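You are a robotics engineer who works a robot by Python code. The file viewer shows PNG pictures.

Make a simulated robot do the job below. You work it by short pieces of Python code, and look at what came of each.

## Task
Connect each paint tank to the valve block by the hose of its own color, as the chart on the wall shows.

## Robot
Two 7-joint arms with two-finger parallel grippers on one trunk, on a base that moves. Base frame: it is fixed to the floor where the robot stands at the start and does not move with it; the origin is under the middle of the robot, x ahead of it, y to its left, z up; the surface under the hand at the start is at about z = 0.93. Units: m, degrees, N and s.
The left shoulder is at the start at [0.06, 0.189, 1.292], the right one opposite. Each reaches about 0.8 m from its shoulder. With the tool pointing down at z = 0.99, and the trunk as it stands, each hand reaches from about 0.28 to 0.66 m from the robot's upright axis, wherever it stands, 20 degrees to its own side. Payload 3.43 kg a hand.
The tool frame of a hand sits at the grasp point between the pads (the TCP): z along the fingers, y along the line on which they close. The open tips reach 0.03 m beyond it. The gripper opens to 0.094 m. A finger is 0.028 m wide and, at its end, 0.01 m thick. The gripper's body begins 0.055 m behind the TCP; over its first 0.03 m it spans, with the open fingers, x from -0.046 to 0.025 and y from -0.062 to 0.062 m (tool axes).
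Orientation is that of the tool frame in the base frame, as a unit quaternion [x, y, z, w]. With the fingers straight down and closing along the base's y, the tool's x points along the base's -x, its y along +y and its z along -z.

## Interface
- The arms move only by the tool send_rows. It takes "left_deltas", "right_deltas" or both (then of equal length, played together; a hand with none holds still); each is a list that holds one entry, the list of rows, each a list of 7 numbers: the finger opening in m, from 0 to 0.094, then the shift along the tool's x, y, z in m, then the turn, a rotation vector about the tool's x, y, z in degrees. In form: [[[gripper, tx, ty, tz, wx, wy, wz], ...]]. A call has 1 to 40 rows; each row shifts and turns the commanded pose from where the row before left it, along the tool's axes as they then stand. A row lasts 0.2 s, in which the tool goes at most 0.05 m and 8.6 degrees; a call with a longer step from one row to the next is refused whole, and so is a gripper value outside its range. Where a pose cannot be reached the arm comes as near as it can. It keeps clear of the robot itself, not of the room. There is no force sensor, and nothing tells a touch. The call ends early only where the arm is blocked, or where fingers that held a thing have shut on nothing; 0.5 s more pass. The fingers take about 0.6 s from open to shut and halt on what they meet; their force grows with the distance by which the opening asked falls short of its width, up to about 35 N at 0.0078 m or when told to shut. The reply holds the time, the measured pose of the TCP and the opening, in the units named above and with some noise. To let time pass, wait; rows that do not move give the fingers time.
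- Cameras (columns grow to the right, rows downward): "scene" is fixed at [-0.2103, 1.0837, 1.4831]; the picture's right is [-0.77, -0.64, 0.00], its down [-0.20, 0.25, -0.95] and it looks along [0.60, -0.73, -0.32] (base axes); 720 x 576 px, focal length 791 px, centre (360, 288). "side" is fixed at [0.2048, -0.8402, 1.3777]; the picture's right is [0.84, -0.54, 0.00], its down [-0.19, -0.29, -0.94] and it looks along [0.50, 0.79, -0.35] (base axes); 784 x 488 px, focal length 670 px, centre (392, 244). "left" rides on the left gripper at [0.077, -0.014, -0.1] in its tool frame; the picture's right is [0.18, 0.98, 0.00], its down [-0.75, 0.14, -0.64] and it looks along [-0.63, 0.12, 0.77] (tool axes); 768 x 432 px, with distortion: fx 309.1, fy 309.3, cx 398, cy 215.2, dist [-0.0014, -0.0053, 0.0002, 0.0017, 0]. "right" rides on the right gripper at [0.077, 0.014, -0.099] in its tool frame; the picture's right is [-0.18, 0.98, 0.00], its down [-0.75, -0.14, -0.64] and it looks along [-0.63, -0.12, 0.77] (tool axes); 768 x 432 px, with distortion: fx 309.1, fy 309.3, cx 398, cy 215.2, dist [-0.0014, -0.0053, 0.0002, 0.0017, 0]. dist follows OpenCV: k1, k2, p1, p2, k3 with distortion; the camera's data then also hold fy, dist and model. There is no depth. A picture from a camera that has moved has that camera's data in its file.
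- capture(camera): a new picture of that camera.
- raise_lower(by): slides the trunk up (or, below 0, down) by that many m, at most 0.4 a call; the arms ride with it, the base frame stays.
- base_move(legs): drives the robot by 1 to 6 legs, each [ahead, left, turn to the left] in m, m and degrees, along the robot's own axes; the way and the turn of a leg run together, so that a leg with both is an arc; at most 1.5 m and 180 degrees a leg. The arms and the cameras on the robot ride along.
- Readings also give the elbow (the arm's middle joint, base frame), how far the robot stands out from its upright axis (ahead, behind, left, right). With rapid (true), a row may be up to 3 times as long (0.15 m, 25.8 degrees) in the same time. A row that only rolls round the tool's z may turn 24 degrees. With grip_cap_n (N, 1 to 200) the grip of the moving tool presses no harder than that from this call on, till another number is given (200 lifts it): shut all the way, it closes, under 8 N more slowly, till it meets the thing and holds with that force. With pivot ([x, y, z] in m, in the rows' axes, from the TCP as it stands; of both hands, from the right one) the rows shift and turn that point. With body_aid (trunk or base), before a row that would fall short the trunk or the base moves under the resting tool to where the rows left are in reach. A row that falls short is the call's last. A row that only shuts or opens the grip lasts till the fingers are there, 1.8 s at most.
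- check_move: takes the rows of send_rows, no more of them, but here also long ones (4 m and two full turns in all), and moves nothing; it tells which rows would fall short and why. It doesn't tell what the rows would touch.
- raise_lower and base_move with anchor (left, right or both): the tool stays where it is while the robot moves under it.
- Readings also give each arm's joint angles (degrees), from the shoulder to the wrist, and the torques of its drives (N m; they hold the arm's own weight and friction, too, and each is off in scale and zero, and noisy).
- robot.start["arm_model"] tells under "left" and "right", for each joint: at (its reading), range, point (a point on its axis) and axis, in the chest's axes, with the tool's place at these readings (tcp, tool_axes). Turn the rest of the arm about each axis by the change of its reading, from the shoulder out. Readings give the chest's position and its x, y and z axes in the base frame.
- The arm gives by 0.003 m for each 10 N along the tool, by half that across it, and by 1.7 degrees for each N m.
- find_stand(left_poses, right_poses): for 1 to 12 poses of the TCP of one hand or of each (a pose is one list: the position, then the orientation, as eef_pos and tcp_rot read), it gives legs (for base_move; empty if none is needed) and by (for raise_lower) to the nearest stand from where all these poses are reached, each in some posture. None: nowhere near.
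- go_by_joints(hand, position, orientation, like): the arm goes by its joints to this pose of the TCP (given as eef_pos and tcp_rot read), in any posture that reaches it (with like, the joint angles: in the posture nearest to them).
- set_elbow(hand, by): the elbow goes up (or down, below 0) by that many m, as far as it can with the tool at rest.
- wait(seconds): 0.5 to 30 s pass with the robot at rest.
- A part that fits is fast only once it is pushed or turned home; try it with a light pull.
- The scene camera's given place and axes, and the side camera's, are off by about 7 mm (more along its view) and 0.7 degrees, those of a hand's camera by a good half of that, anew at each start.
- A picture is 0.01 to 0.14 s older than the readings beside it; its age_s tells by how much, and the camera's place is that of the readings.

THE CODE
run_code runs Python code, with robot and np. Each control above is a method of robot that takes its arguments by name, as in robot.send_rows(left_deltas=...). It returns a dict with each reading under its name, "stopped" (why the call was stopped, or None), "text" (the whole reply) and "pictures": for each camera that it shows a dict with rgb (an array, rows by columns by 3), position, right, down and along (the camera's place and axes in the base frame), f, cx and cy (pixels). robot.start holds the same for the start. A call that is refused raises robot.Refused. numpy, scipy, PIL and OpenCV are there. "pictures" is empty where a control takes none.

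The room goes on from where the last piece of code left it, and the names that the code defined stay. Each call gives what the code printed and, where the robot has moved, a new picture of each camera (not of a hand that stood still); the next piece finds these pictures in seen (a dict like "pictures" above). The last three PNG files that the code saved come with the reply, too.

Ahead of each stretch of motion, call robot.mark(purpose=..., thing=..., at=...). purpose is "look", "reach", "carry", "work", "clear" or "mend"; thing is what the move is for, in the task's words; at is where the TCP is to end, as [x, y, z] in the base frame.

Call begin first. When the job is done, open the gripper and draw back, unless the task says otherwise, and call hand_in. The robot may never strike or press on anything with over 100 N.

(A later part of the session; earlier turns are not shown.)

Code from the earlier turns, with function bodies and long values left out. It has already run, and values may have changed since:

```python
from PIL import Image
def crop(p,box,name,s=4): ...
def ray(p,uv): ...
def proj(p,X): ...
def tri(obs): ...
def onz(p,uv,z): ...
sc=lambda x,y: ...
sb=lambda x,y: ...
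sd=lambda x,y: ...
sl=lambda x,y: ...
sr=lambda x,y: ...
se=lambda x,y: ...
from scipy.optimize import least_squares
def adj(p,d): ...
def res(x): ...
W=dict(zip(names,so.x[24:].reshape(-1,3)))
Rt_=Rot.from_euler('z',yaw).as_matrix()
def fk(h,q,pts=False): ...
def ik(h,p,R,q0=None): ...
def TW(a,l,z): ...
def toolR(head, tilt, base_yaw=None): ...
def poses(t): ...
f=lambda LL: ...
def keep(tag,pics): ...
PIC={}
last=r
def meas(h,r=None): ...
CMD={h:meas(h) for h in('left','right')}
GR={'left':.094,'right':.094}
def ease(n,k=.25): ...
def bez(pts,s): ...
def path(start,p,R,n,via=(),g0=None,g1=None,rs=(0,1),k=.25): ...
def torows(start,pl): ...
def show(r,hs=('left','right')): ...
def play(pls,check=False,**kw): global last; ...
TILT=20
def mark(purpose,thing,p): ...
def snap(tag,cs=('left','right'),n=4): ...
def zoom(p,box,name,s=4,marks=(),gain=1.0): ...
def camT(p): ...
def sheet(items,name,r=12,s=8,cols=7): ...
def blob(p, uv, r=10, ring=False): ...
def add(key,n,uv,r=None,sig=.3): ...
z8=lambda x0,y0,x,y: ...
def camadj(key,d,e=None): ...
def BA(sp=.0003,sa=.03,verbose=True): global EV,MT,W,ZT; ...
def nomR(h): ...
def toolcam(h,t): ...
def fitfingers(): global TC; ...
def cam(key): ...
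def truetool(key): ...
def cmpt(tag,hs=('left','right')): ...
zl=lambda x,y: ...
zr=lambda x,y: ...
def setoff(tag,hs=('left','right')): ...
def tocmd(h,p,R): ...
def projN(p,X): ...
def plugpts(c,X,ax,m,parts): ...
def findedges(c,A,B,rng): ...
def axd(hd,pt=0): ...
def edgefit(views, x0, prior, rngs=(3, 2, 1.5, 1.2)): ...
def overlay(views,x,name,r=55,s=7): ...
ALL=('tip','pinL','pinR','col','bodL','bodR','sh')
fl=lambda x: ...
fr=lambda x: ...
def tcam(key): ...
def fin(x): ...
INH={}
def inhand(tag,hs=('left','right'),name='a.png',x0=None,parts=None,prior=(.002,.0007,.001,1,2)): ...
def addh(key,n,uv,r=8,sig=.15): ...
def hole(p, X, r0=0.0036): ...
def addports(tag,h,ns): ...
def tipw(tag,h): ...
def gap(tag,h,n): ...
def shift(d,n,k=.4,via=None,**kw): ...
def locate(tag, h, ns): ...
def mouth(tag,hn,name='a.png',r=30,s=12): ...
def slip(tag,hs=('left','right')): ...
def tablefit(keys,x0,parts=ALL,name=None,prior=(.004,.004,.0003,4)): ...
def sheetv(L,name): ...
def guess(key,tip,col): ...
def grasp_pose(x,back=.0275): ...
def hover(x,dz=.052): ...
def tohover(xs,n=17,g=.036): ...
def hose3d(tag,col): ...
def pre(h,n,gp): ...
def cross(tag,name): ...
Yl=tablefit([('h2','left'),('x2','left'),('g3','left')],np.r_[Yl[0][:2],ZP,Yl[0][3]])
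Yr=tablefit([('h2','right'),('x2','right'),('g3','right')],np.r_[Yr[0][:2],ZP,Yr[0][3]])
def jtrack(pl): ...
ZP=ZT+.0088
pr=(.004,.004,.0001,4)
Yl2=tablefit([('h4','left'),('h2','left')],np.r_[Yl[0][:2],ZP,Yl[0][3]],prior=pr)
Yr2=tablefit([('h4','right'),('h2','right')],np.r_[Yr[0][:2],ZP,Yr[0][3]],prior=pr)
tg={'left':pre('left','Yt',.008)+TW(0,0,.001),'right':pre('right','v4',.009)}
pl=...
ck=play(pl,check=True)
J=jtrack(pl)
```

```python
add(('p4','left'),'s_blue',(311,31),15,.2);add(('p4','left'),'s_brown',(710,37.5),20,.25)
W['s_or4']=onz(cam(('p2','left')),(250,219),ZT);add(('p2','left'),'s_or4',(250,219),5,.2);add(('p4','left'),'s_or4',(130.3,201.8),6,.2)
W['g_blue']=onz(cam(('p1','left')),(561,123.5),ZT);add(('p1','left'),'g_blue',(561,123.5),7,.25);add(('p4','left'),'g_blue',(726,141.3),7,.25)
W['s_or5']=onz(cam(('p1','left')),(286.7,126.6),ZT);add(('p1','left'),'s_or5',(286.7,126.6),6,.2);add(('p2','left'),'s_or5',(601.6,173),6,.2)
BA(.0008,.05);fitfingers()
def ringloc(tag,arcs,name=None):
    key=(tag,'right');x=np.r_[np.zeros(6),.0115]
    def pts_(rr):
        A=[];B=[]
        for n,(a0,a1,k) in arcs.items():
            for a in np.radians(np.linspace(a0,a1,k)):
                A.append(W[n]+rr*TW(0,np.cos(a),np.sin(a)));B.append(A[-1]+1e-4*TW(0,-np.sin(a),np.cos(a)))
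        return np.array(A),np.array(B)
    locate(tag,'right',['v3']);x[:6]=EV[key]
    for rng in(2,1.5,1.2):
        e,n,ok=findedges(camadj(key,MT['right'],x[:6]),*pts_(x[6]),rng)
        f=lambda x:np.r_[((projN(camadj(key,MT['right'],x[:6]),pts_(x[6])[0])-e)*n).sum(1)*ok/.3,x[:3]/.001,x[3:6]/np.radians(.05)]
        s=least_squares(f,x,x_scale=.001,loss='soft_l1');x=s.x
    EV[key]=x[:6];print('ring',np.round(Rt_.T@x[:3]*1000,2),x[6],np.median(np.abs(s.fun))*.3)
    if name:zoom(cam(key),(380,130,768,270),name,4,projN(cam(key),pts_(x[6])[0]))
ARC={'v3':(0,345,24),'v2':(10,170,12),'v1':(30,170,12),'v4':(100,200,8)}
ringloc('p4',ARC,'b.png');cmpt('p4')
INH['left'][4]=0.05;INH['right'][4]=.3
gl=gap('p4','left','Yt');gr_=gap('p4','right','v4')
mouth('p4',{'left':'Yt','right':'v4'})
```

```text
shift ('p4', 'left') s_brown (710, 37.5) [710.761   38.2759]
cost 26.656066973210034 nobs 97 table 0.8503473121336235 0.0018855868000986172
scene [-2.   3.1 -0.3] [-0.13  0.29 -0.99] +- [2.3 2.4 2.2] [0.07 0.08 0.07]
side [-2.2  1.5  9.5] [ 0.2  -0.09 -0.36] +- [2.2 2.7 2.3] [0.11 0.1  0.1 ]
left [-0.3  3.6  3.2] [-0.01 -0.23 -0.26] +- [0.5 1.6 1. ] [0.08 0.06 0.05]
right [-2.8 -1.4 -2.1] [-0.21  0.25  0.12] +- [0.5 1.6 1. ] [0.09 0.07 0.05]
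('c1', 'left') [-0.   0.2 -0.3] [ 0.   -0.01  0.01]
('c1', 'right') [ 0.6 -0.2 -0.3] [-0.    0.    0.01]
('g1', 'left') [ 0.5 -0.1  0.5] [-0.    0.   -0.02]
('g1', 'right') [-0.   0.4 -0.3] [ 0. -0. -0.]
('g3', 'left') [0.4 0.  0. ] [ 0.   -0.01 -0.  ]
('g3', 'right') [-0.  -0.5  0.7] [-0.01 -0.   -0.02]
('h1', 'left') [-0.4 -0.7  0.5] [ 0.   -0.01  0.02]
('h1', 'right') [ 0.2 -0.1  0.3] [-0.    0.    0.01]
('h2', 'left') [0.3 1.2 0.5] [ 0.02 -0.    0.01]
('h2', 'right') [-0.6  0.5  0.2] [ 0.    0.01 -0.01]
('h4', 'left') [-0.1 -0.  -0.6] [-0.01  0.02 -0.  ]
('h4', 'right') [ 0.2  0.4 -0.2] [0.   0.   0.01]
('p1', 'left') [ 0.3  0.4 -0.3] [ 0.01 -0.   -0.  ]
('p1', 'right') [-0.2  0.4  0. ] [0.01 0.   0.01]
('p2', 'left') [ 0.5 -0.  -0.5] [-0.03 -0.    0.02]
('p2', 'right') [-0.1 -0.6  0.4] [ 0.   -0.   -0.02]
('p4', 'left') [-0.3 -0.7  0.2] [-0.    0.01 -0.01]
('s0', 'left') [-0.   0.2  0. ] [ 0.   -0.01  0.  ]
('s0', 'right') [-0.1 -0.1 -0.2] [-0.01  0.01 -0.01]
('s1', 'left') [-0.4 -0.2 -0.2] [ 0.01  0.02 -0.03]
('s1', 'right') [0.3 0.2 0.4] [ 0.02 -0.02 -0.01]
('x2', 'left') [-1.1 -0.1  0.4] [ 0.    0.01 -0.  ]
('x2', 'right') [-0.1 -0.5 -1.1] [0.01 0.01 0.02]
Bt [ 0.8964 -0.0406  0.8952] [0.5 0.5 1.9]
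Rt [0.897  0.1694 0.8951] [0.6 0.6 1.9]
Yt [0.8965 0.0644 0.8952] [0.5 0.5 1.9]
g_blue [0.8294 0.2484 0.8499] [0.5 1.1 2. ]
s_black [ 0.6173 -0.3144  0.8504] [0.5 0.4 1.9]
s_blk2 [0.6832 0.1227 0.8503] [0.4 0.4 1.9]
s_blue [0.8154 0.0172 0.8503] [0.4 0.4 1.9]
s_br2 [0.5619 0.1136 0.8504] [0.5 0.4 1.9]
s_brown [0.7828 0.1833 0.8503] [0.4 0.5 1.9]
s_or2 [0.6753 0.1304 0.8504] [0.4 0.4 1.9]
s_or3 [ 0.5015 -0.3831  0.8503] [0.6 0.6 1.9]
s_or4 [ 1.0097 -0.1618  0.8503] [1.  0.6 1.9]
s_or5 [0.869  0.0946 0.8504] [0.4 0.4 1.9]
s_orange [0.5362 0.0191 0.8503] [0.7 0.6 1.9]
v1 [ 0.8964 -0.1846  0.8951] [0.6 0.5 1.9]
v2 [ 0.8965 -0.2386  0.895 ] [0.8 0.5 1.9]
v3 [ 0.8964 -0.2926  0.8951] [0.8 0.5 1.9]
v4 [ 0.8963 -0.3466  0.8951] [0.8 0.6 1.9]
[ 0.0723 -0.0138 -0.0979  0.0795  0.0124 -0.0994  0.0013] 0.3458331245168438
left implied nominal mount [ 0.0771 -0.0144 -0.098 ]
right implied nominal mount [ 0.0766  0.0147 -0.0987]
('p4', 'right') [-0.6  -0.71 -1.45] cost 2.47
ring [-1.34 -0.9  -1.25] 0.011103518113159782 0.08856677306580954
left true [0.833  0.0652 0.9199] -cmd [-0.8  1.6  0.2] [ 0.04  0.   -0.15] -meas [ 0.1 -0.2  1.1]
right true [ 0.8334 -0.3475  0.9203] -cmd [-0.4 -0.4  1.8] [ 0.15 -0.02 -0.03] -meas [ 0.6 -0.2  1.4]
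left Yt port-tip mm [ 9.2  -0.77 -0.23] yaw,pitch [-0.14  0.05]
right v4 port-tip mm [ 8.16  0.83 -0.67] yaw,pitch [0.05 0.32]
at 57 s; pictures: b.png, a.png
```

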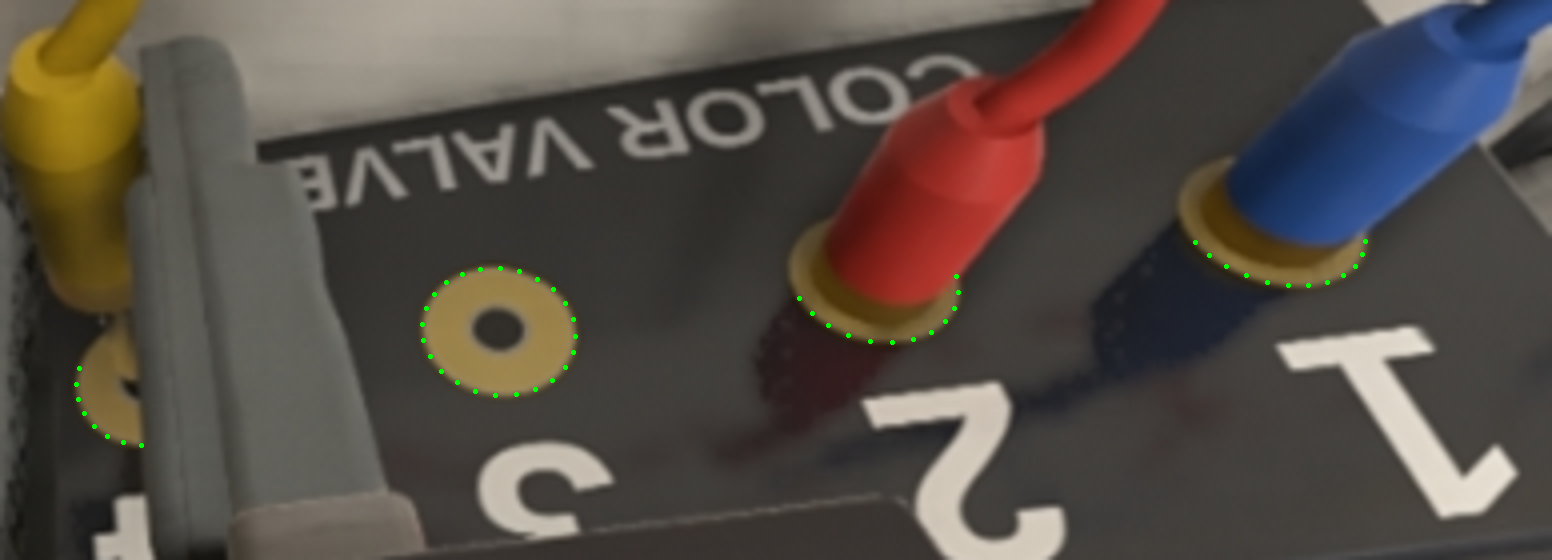

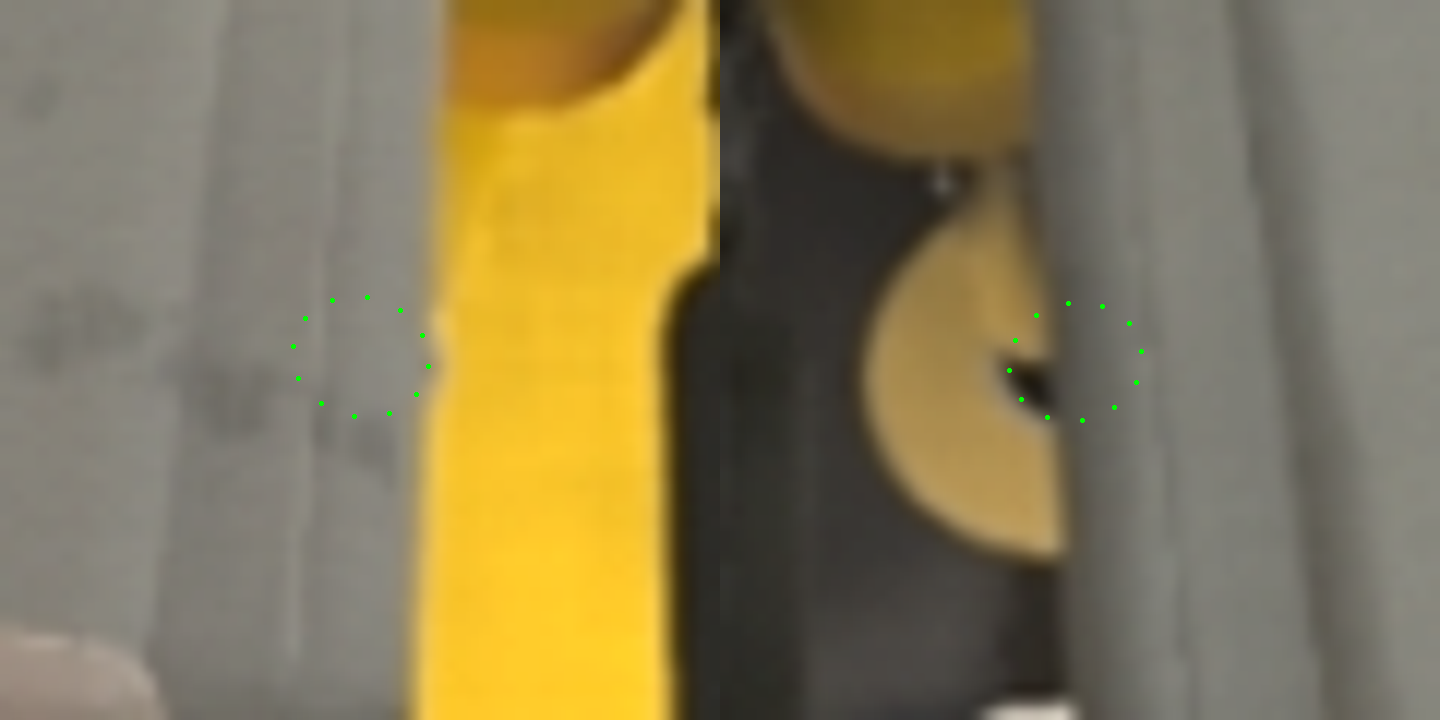

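```python
def spotloc(tag,sp={'s_blue':17,'s_or4':6,'g_blue':8,'s_brown':22}):
    key=(tag,'left');EV.pop(key,None);ob=[]
    for n,rr in sp.items():
        uv=proj(cam(key),W[n])
        if not(rr*.8<uv[0]<768-rr*.8 and rr*.8<uv[1]<420):continue
        if rr<10:
            x0,y0=int(uv[0])-4,int(uv[1])-4;pa=PIC[key]['rgb'][y0:y0+9,x0:x0+9].astype(float);dd=np.linalg.norm(pa-np.median(pa.reshape(-1,3),0),axis=2);j,i=np.unravel_index(dd.argmax(),dd.shape);uv=np.array([x0+i+.5,y0+j+.5])
        ob.append((n,blob(PIC[key],uv,rr)))
    def f(e):
        c=camadj(key,MT['left'],e);return np.r_[np.concatenate([(proj(c,W[n])-uv)/.25 for n,uv in ob]),e[:3]/.0008,e[3:]/np.radians(.05)]
    s=least_squares(f,np.zeros(6),x_scale=.001,loss='soft_l1');EV[key]=s.x;print(key,[n for n,_ in ob],np.round(Rt_.T@s.x[:3]*1000,2),'cost',round(s.cost,2))
mark("work","yellow hose",CMD['left'][0]+TW(.037,0,0))
d={'left':np.array([.0175,-.0009,-.0002]),'right':np.array([.0167,.0008,-.0007])}
r=shift(d,5,via={h:d[h]*[.15,1.1,1.1] for h in d})
o=snap('i4');spotloc('i4');ringloc('i4',ARC);cmpt('i4')
gl=gap('i4','left','Yt');gr_=gap('i4','right','v4');slip('i4')
mouth('i4',{'left':'Yt','right':'v4'})
```

```text
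t 58.1 stopped None chest [0.1953, -0.0326, 1.2138]
left T [0.8502 0.0638 0.9195] err mm [-1.1  1.1  0. ] deg [ 0.11 -0.15 -0.07] open 0.0157 
   q [-5.7, 72.8, 1.9, 57.5, -4.3, 27.8, 9.2] tau [-0.48, -22.77, -7.95, -4.39, -0.05, -1.28, -0.05]
right T [ 0.8486 -0.3471  0.9182] err mm [-1.9 -0.8  0.4] deg [ 0.03 -0.14 -0.31] open 0.0157 
   q [9.2, 73.1, 4.0, 53.3, 6.5, 29.9, -14.3] tau [-0.33, -18.39, -9.9, -5.43, 0.15, -0.69, 0.02]
('i4', 'left') ['s_or4', 'g_blue'] [-0.04 -0.36 -0.26] cost 0.22
('i4', 'right') [ 0.62 -0.14  1.  ] cost 1.15
ring [0.99 0.05 0.68] 0.011100712125153778 0.09403944772641631
left true [0.8502 0.064  0.9204] -cmd [-1.1  1.3  0.9] [ 0.09 -0.19 -0.11] -meas [0.  0.2 0.9]
right true [ 0.8496 -0.3466  0.9201] -cmd [-0.9 -0.2  2.2] [ 0.1  -0.14 -0.21] -meas [1.  0.6 1.9]
left Yt port-tip mm [-8.06  0.4  -0.86] yaw,pitch [-0.1   0.24]
right v4 port-tip mm [-8.05  0.07 -0.53] yaw,pitch [-0.13  0.44]
left slip [-0.05 -0.02  0.   -0.   -0.24] 0.07
right slip [-0.1  -0.13  0.   -0.04  0.2 ] 0.1
at 58 s; pictures: scene, right, left, side, a.png
```

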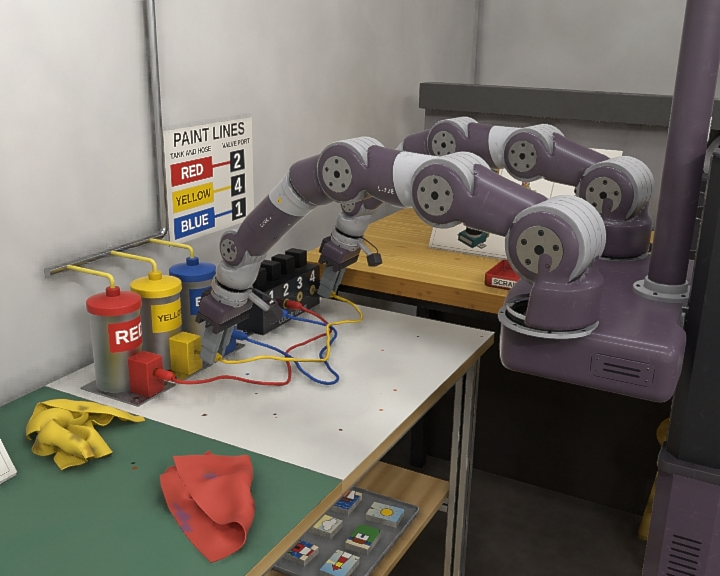

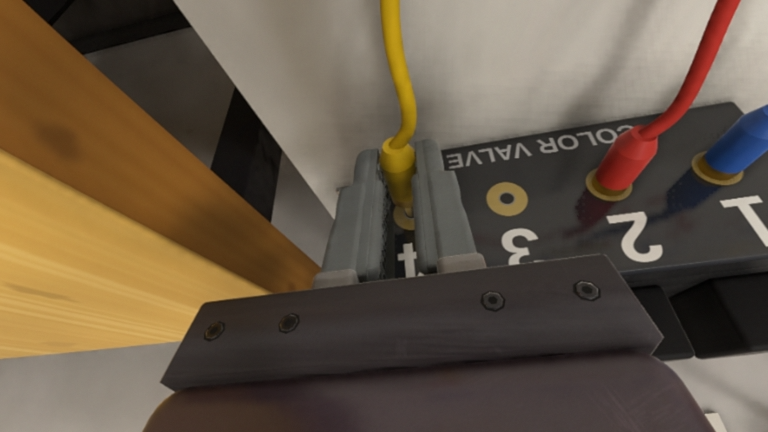

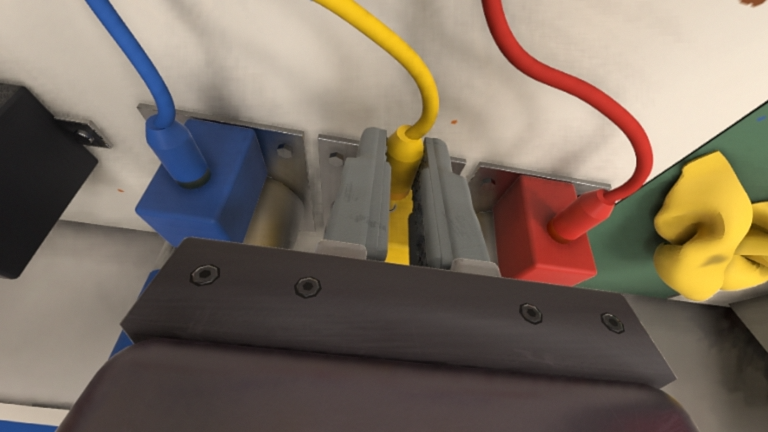

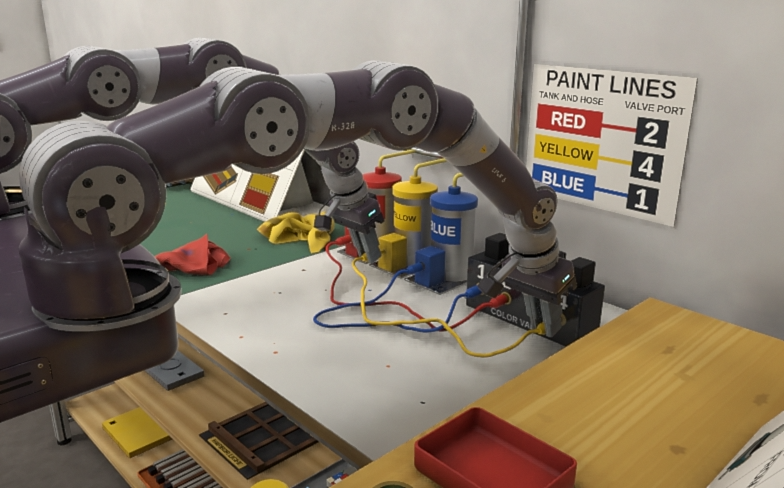

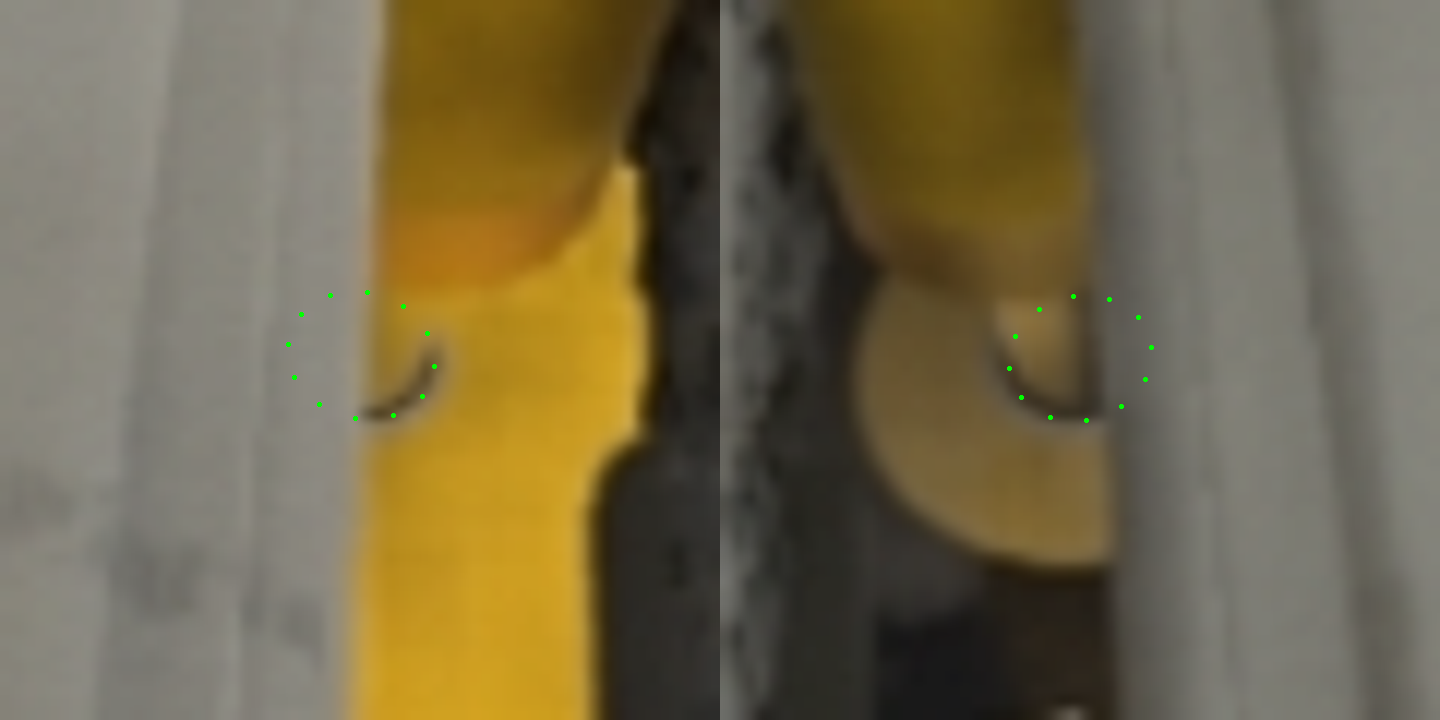

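```python
d={'left':np.array([.0268,0,-.0011]),'right':np.array([.0268,0,-.001])}
r=shift(d,8)
if r['stopped']:
    for h in CMD: CMD[h]=meas(h)
SP={'s_or4':6,'s_or5':7};ARC2={'v3':(0,345,24),'v2':(20,160,12),'v1':(70,160,10)}
o=snap('k4');spotloc('k4',SP);ringloc('k4',ARC2);cmpt('k4')
gl=gap('k4','left','Yt');gr_=gap('k4','right','v4');slip('k4')
mouth('k4',{'left':'Yt','right':'v4'})
if not r['stopped'] and gl[0]<-.0268 and gr_[0]<-.0268:
    d={'left':np.array([-.0105,0,.0016]),'right':np.array([-.0108,0,.0016])}
    r=shift(d,4)
    o=snap('l4');spotloc('l4',SP);ringloc('l4',ARC2);cmpt('l4')
    gl=gap('l4','left','Yt');gr_=gap('l4','right','v4');slip('l4')
    mouth('l4',{'left':'Yt','right':'v4'},'b.png')
```

```text
t 60.0 stopped None chest [0.1898, -0.0331, 1.2136]
left T [0.8701 0.0648 0.9202] err mm [-8.   2.1  1.8] deg [0.16 0.55 0.05] open 0.0157 
   q [-5.6, 81.9, -3.1, 45.0, -3.5, 37.0, 8.2] tau [-2.32, -25.95, -10.8, -8.27, 0.1, -4.65, -0.08]
right T [ 0.8683 -0.3468  0.9189] err mm [-9.  -0.4  2.1] deg [ 0.11  0.78 -0.19] open 0.0157 
   q [8.8, 83.5, -2.2, 39.9, 4.6, 40.2, -11.9] tau [-2.04, -21.92, -14.18, -10.28, 0.62, -3.46, 0.03]
('k4', 'left') ['s_or4', 's_or5'] [0.91 0.18 0.79] cost 2.71
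('k4', 'right') [ 0.15 -0.1   0.17] cost 0.05
ring [ 0.39  0.06 -0.13] 0.011077797189907982 0.08315024583624693
left true [0.8694 0.064  0.9211] -cmd [-8.7  1.3  2.7] [0.28 0.34 0.01] -meas [-0.7 -0.9  0.9]
right true [ 0.8689 -0.3466  0.9208] -cmd [-8.4 -0.3  3.9] [ 0.13  0.67 -0.13] -meas [0.6 0.1 1.9]
left Yt port-tip mm [-27.01   0.22  -1.07] yaw,pitch [ 0.02 -0.29]
right v4 port-tip mm [-27.03   0.06  -0.46] yaw,pitch [-0.05 -0.37]
left slip [-0.44 -0.02 -0.01  0.04 -0.52] 0.17
right slip [-0.08 -0.06  0.   -0.01  0.47] 0.08
t 61.0 stopped None chest [0.1969, -0.0312, 1.2126]
left T [0.8699 0.0649 0.9197] err mm [ 2.3  2.2 -0.3] deg [ 0.32 -0.05  0.09] open 0.0158 
   q [-5.6, 78.0, -1.0, 49.9, -3.9, 33.0, 8.7] tau [-2.69, -21.28, -7.56, -3.99, 0.16, -0.31, -0.05]
right T [ 0.8679 -0.3467  0.9184] err mm [ 1.4 -0.3 -0. ] deg [ 0.03 -0.03 -0.2 ] open 0.0157 
   q [8.9, 78.7, 0.6, 45.7, 5.3, 35.3, -12.8] tau [-0.13, -17.36, -9.12, -4.92, 0.23, -0.3, -0.05]
('l4', 'left') ['s_or4', 's_or5'] [0.66 0.72 0.09] cost 1.11
('l4', 'right') [0.06 0.31 0.23] cost 0.13
ring [ 0.68  0.6  -0.29] 0.011075330281618861 0.09212841723614706
left true [0.8692 0.0639 0.9207] -cmd [1.6 1.2 0.7] [ 0.24 -0.21  0.01] -meas [-0.7 -0.9  1. ]
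right true [ 0.8683 -0.3466  0.9203] -cmd [ 1.9 -0.3  1.9] [ 0.01 -0.12 -0.18] -meas [0.5 0.1 1.9]
left Yt port-tip mm [-27.03   0.24  -1.21] yaw,pitch [0.02 0.26]
right v4 port-tip mm [-26.79   0.11  -0.74] yaw,pitch [-0.1   0.42]
left slip [-0.26 -0.03 -0.01  0.   -0.28] 0.11
right slip [-0.09 -0.05  0.   -0.01  0.42] 0.07
at 61 s; pictures: scene, right, left, side, a.png, b.png
```

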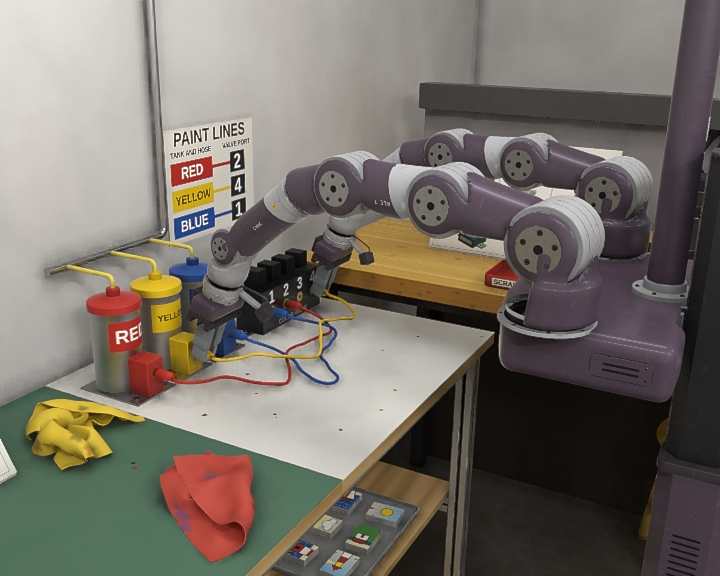

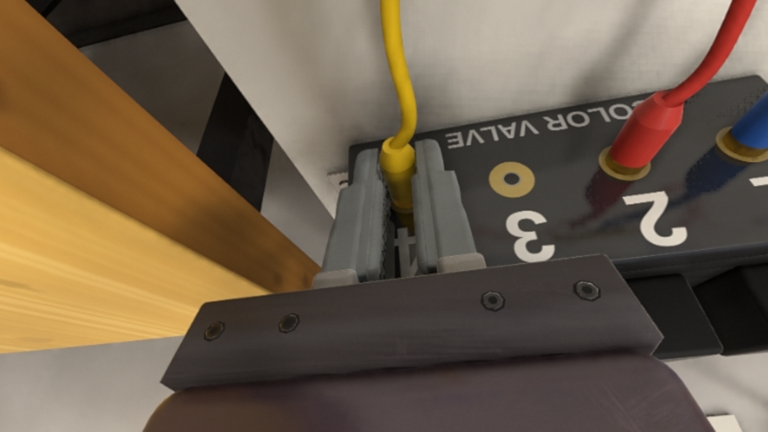

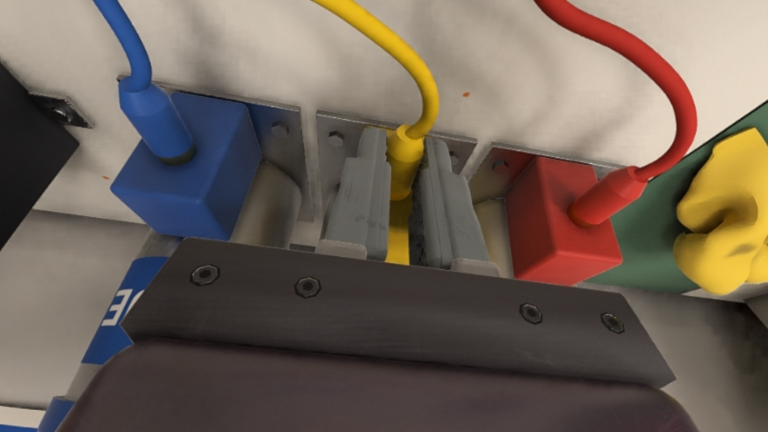

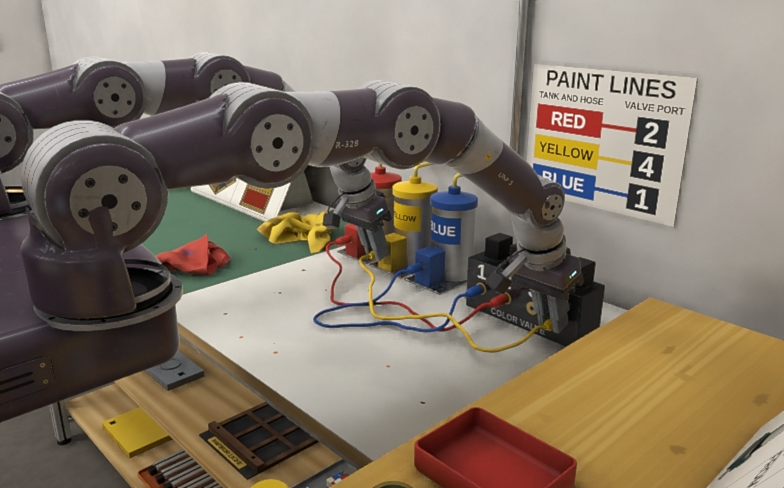

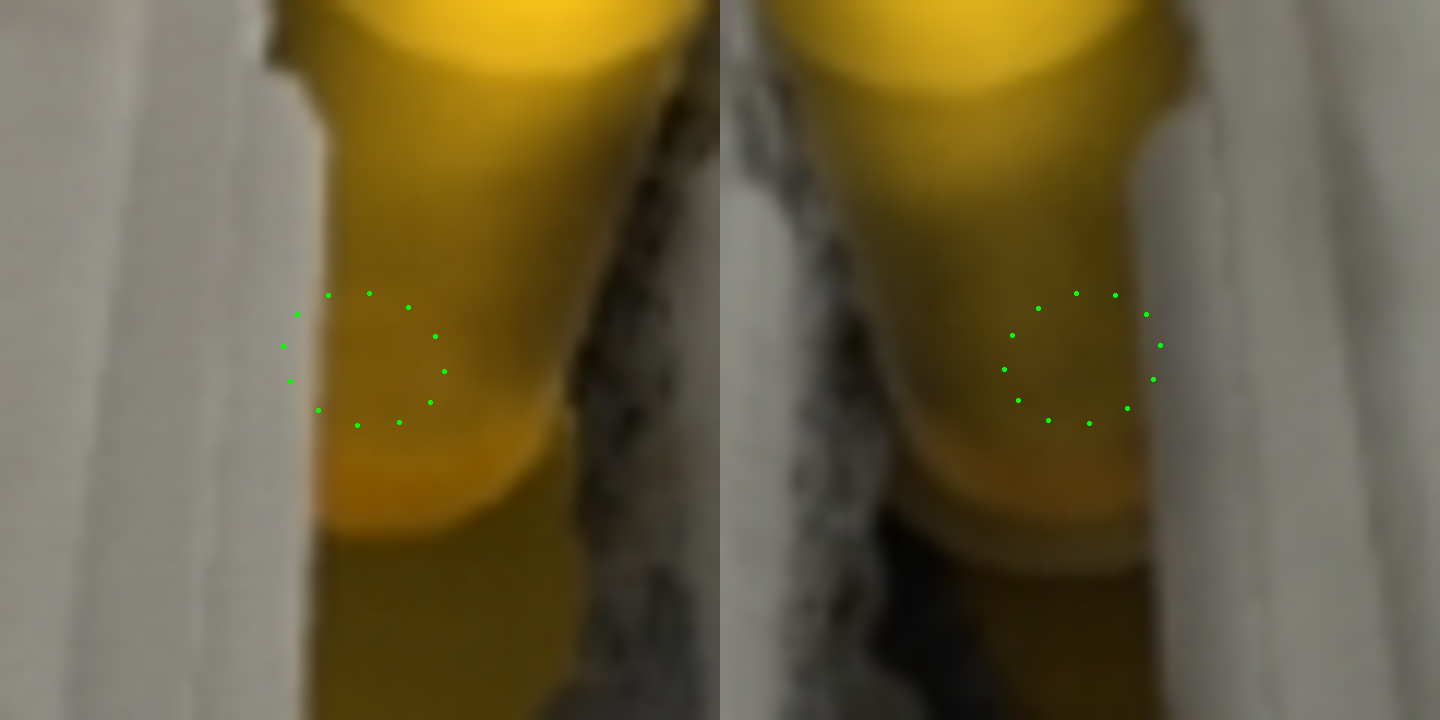

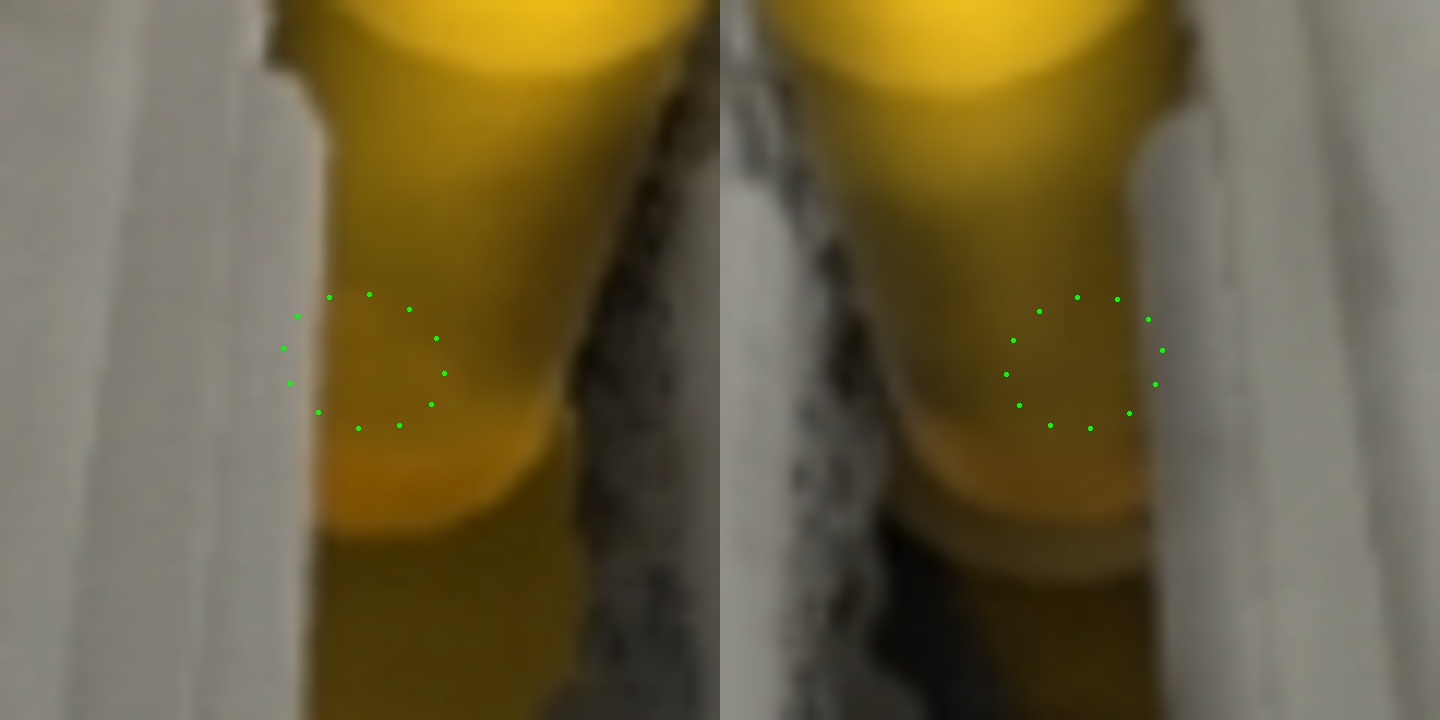

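```python
d={'left':np.array([-.0014,0,.0001]),'right':np.array([-.0019,0,.0001])}
r=shift(d,1)
o=snap('l4b');spotloc('l4b',SP);ringloc('l4b',ARC2);cmpt('l4b')
gl=gap('l4b','left','Yt');gr_=gap('l4b','right','v4');slip('l4b')
for t,n,x0 in(('j1','v1',[.0256,0,-.025,-.5,.1]),('k1','v1',[.0256,0,-.025,-.5,.1]),('l1b','v1',[.0256,0,-.025,-.5,.1]),('k4','v3',INH['right']),('l4','v3',INH['right']),('l4b','v3',INH['right'])):
    v=[(tcam((t,'right')),('colL','sh'),fin)];x,sd_,e=edgefit(v,np.array(x0),np.array((.002,.0002,.0001,.2,.3)))
    cu=proj(v[0][0],fin(x)[0]);hu=hole(cam((t,'right')),W[n])[0];print(t,cu,hu,hu-cu)
```

```text
t 61.4 stopped None chest [0.1974, -0.0311, 1.2139]
left T [0.8697 0.0648 0.9196] err mm [ 3.4  2.1 -0.5] deg [ 0.1  -0.26 -0.07] open 0.0158 
   q [-5.7, 77.0, -0.4, 51.1, -4.0, 31.9, 8.9] tau [-2.43, -21.38, -6.88, -2.74, 0.11, 0.66, -0.06]
right T [ 0.8684 -0.347   0.9194] err mm [ 3.9 -0.7  0.9] deg [ 0.   -0.25 -0.2 ] open 0.0157 
   q [9.0, 77.5, 1.3, 47.1, 5.7, 33.9, -13.2] tau [0.73, -15.92, -7.05, -2.49, 0.01, 0.86, -0.03]
('l4b', 'left') ['s_or4', 's_or5'] [ 0.1   0.88 -0.06] cost 1.19
('l4b', 'right') [-0.04  0.79  0.3 ] cost 0.59
ring [ 0.31  1.03 -0.1 ] 0.011098421148653172 0.10045386821700733
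left true [0.8693 0.0642 0.9202] -cmd [3.1 1.5 0.1] [ 0.13 -0.46 -0.05] -meas [-0.4 -0.6  0.6]
right true [ 0.8682 -0.3466  0.92  ] -cmd [ 3.6 -0.3  1.5] [ 0.02 -0.32 -0.15] -meas [-0.2  0.4  0.6]
left Yt port-tip mm [-27.24   0.09  -0.91] yaw,pitch [-0.04  0.51]
right v4 port-tip mm [-26.74   0.09  -0.69] yaw,pitch [-0.07  0.62]
left slip [-0.2  -0.09 -0.01  0.   -0.22] 0.14
right slip [-0.11 -0.02  0.   -0.03  0.35] 0.05
j1 [406.4597 193.3127] [511.238  176.7248] [104.7783 -16.5879]
k1 [406.429  193.2181] [511.4032 176.1245] [104.9743 -17.0936]
l1b [406.5086 193.2863] [511.5563 176.4534] [105.0476 -16.8329]
k4 [406.8343 194.8235] [511.5588 178.3608] [104.7245 -16.4628]
l4 [406.8502 194.7765] [511.6505 178.8482] [104.8003 -15.9283]
l4b [406.88   194.7678] [511.7121 179.0783] [104.8321 -15.6895]
at 61 s; pictures: scene, side
```

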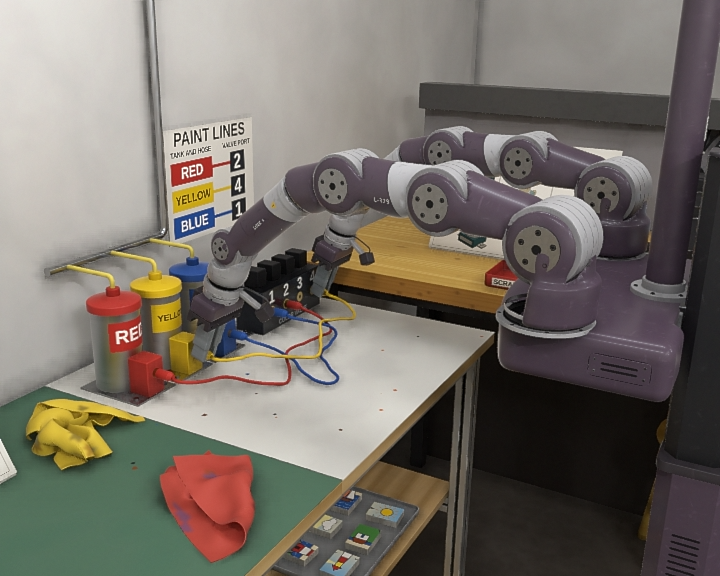

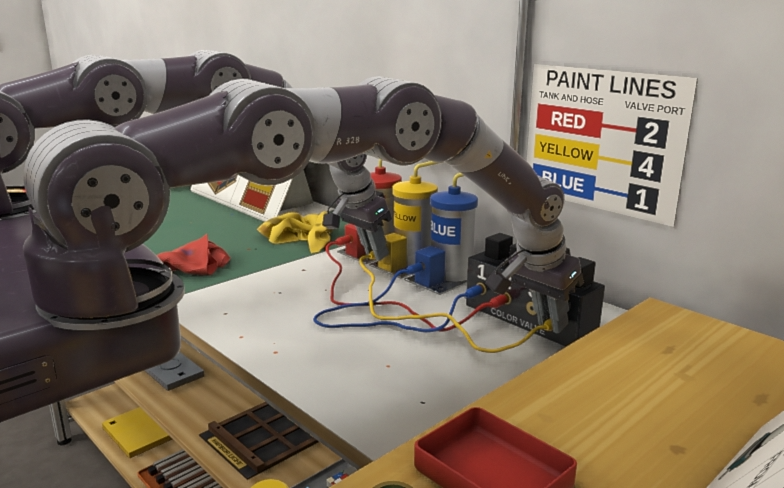

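```python
tg={'left':TW(.72,.064,1.02),'right':TW(.72,-.30,1.02)}
mark("clear","yellow hose",tg['left'])
pl={}
for h in tg:
    p0,R0=CMD[h]
    q=path(CMD[h],tg[h],R0,10,[p0-R0[:,2]*.09],.032,.032,k=.3)
    q=[(p,R,float(np.interp(i,[3,8],[.032,.094]))) for i,(p,R,g) in enumerate(q)]
    pl[h]=[(p0,R0,.032)]+q
r=play({h:pl[h][:1] for h in pl})
assert min(r['left_opening'],r['right_opening'])>.027
r=play({h:pl[h][1:] for h in pl})
o=snap('e',('left','right','scene','side'),3)
zoom(o['scene'],(80,110,400,420),'a.png',4);zoom(o['side'],(300,50,710,380),'b.png',3)
M=Image.new('RGB',(1536,1120));M.paste(zoom(o['left'],(0,0,768,280),None,2).rotate(180),(0,0));M.paste(zoom(o['right'],(0,0,768,280),None,2).rotate(180),(0,560));M.save('c.png')
```

```text
t 62.3 stopped None chest [0.1956, -0.0314, 1.2132]
left T [0.8645 0.0636 0.9194] err mm [-1.7  0.9 -0.7] deg [-0.1   0.21  0.01] open 0.0319 
   q [-5.6, 77.0, -0.4, 51.3, -3.5, 32.3, 8.5] tau [-0.74, -23.32, -8.08, -4.27, 0.04, -0.83, -0.04]
right T [ 0.8652 -0.3485  0.9176] err mm [ 0.6 -2.1 -0.9] deg [-0.18  0.36 -0.13] open 0.0316 
   q [8.8, 77.6, 1.3, 47.1, 5.0, 34.3, -12.5] tau [0.82, -19.4, -9.92, -5.04, 0.1, -0.38, 0.04]
t 65.3 stopped None chest [0.1946, -0.0314, 1.2128]
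left T [0.7192 0.0653 1.02  ] err mm [-0.8  1.3  0. ] deg [ 0.23 -0.05 -0.05] open 0.094 
   q [-7.6, 34.3, 14.9, 98.3, -13.0, 12.9, 20.1] tau [-0.76, -16.26, -6.84, -3.63, 0.05, -0.66, 0.01]
right T [ 0.7203 -0.3004  1.0201] err mm [ 0.3 -0.4  0.1] deg [-0.24  0.   -0.01] open 0.094 
   q [5.7, 32.9, 17.9, 95.9, 7.9, 13.6, -13.4] tau [0.68, -13.34, -8.58, -4.21, 0.05, -0.3, 0.07]
at 65 s; pictures: scene, right, left, side, a.png, b.png, c.png
```

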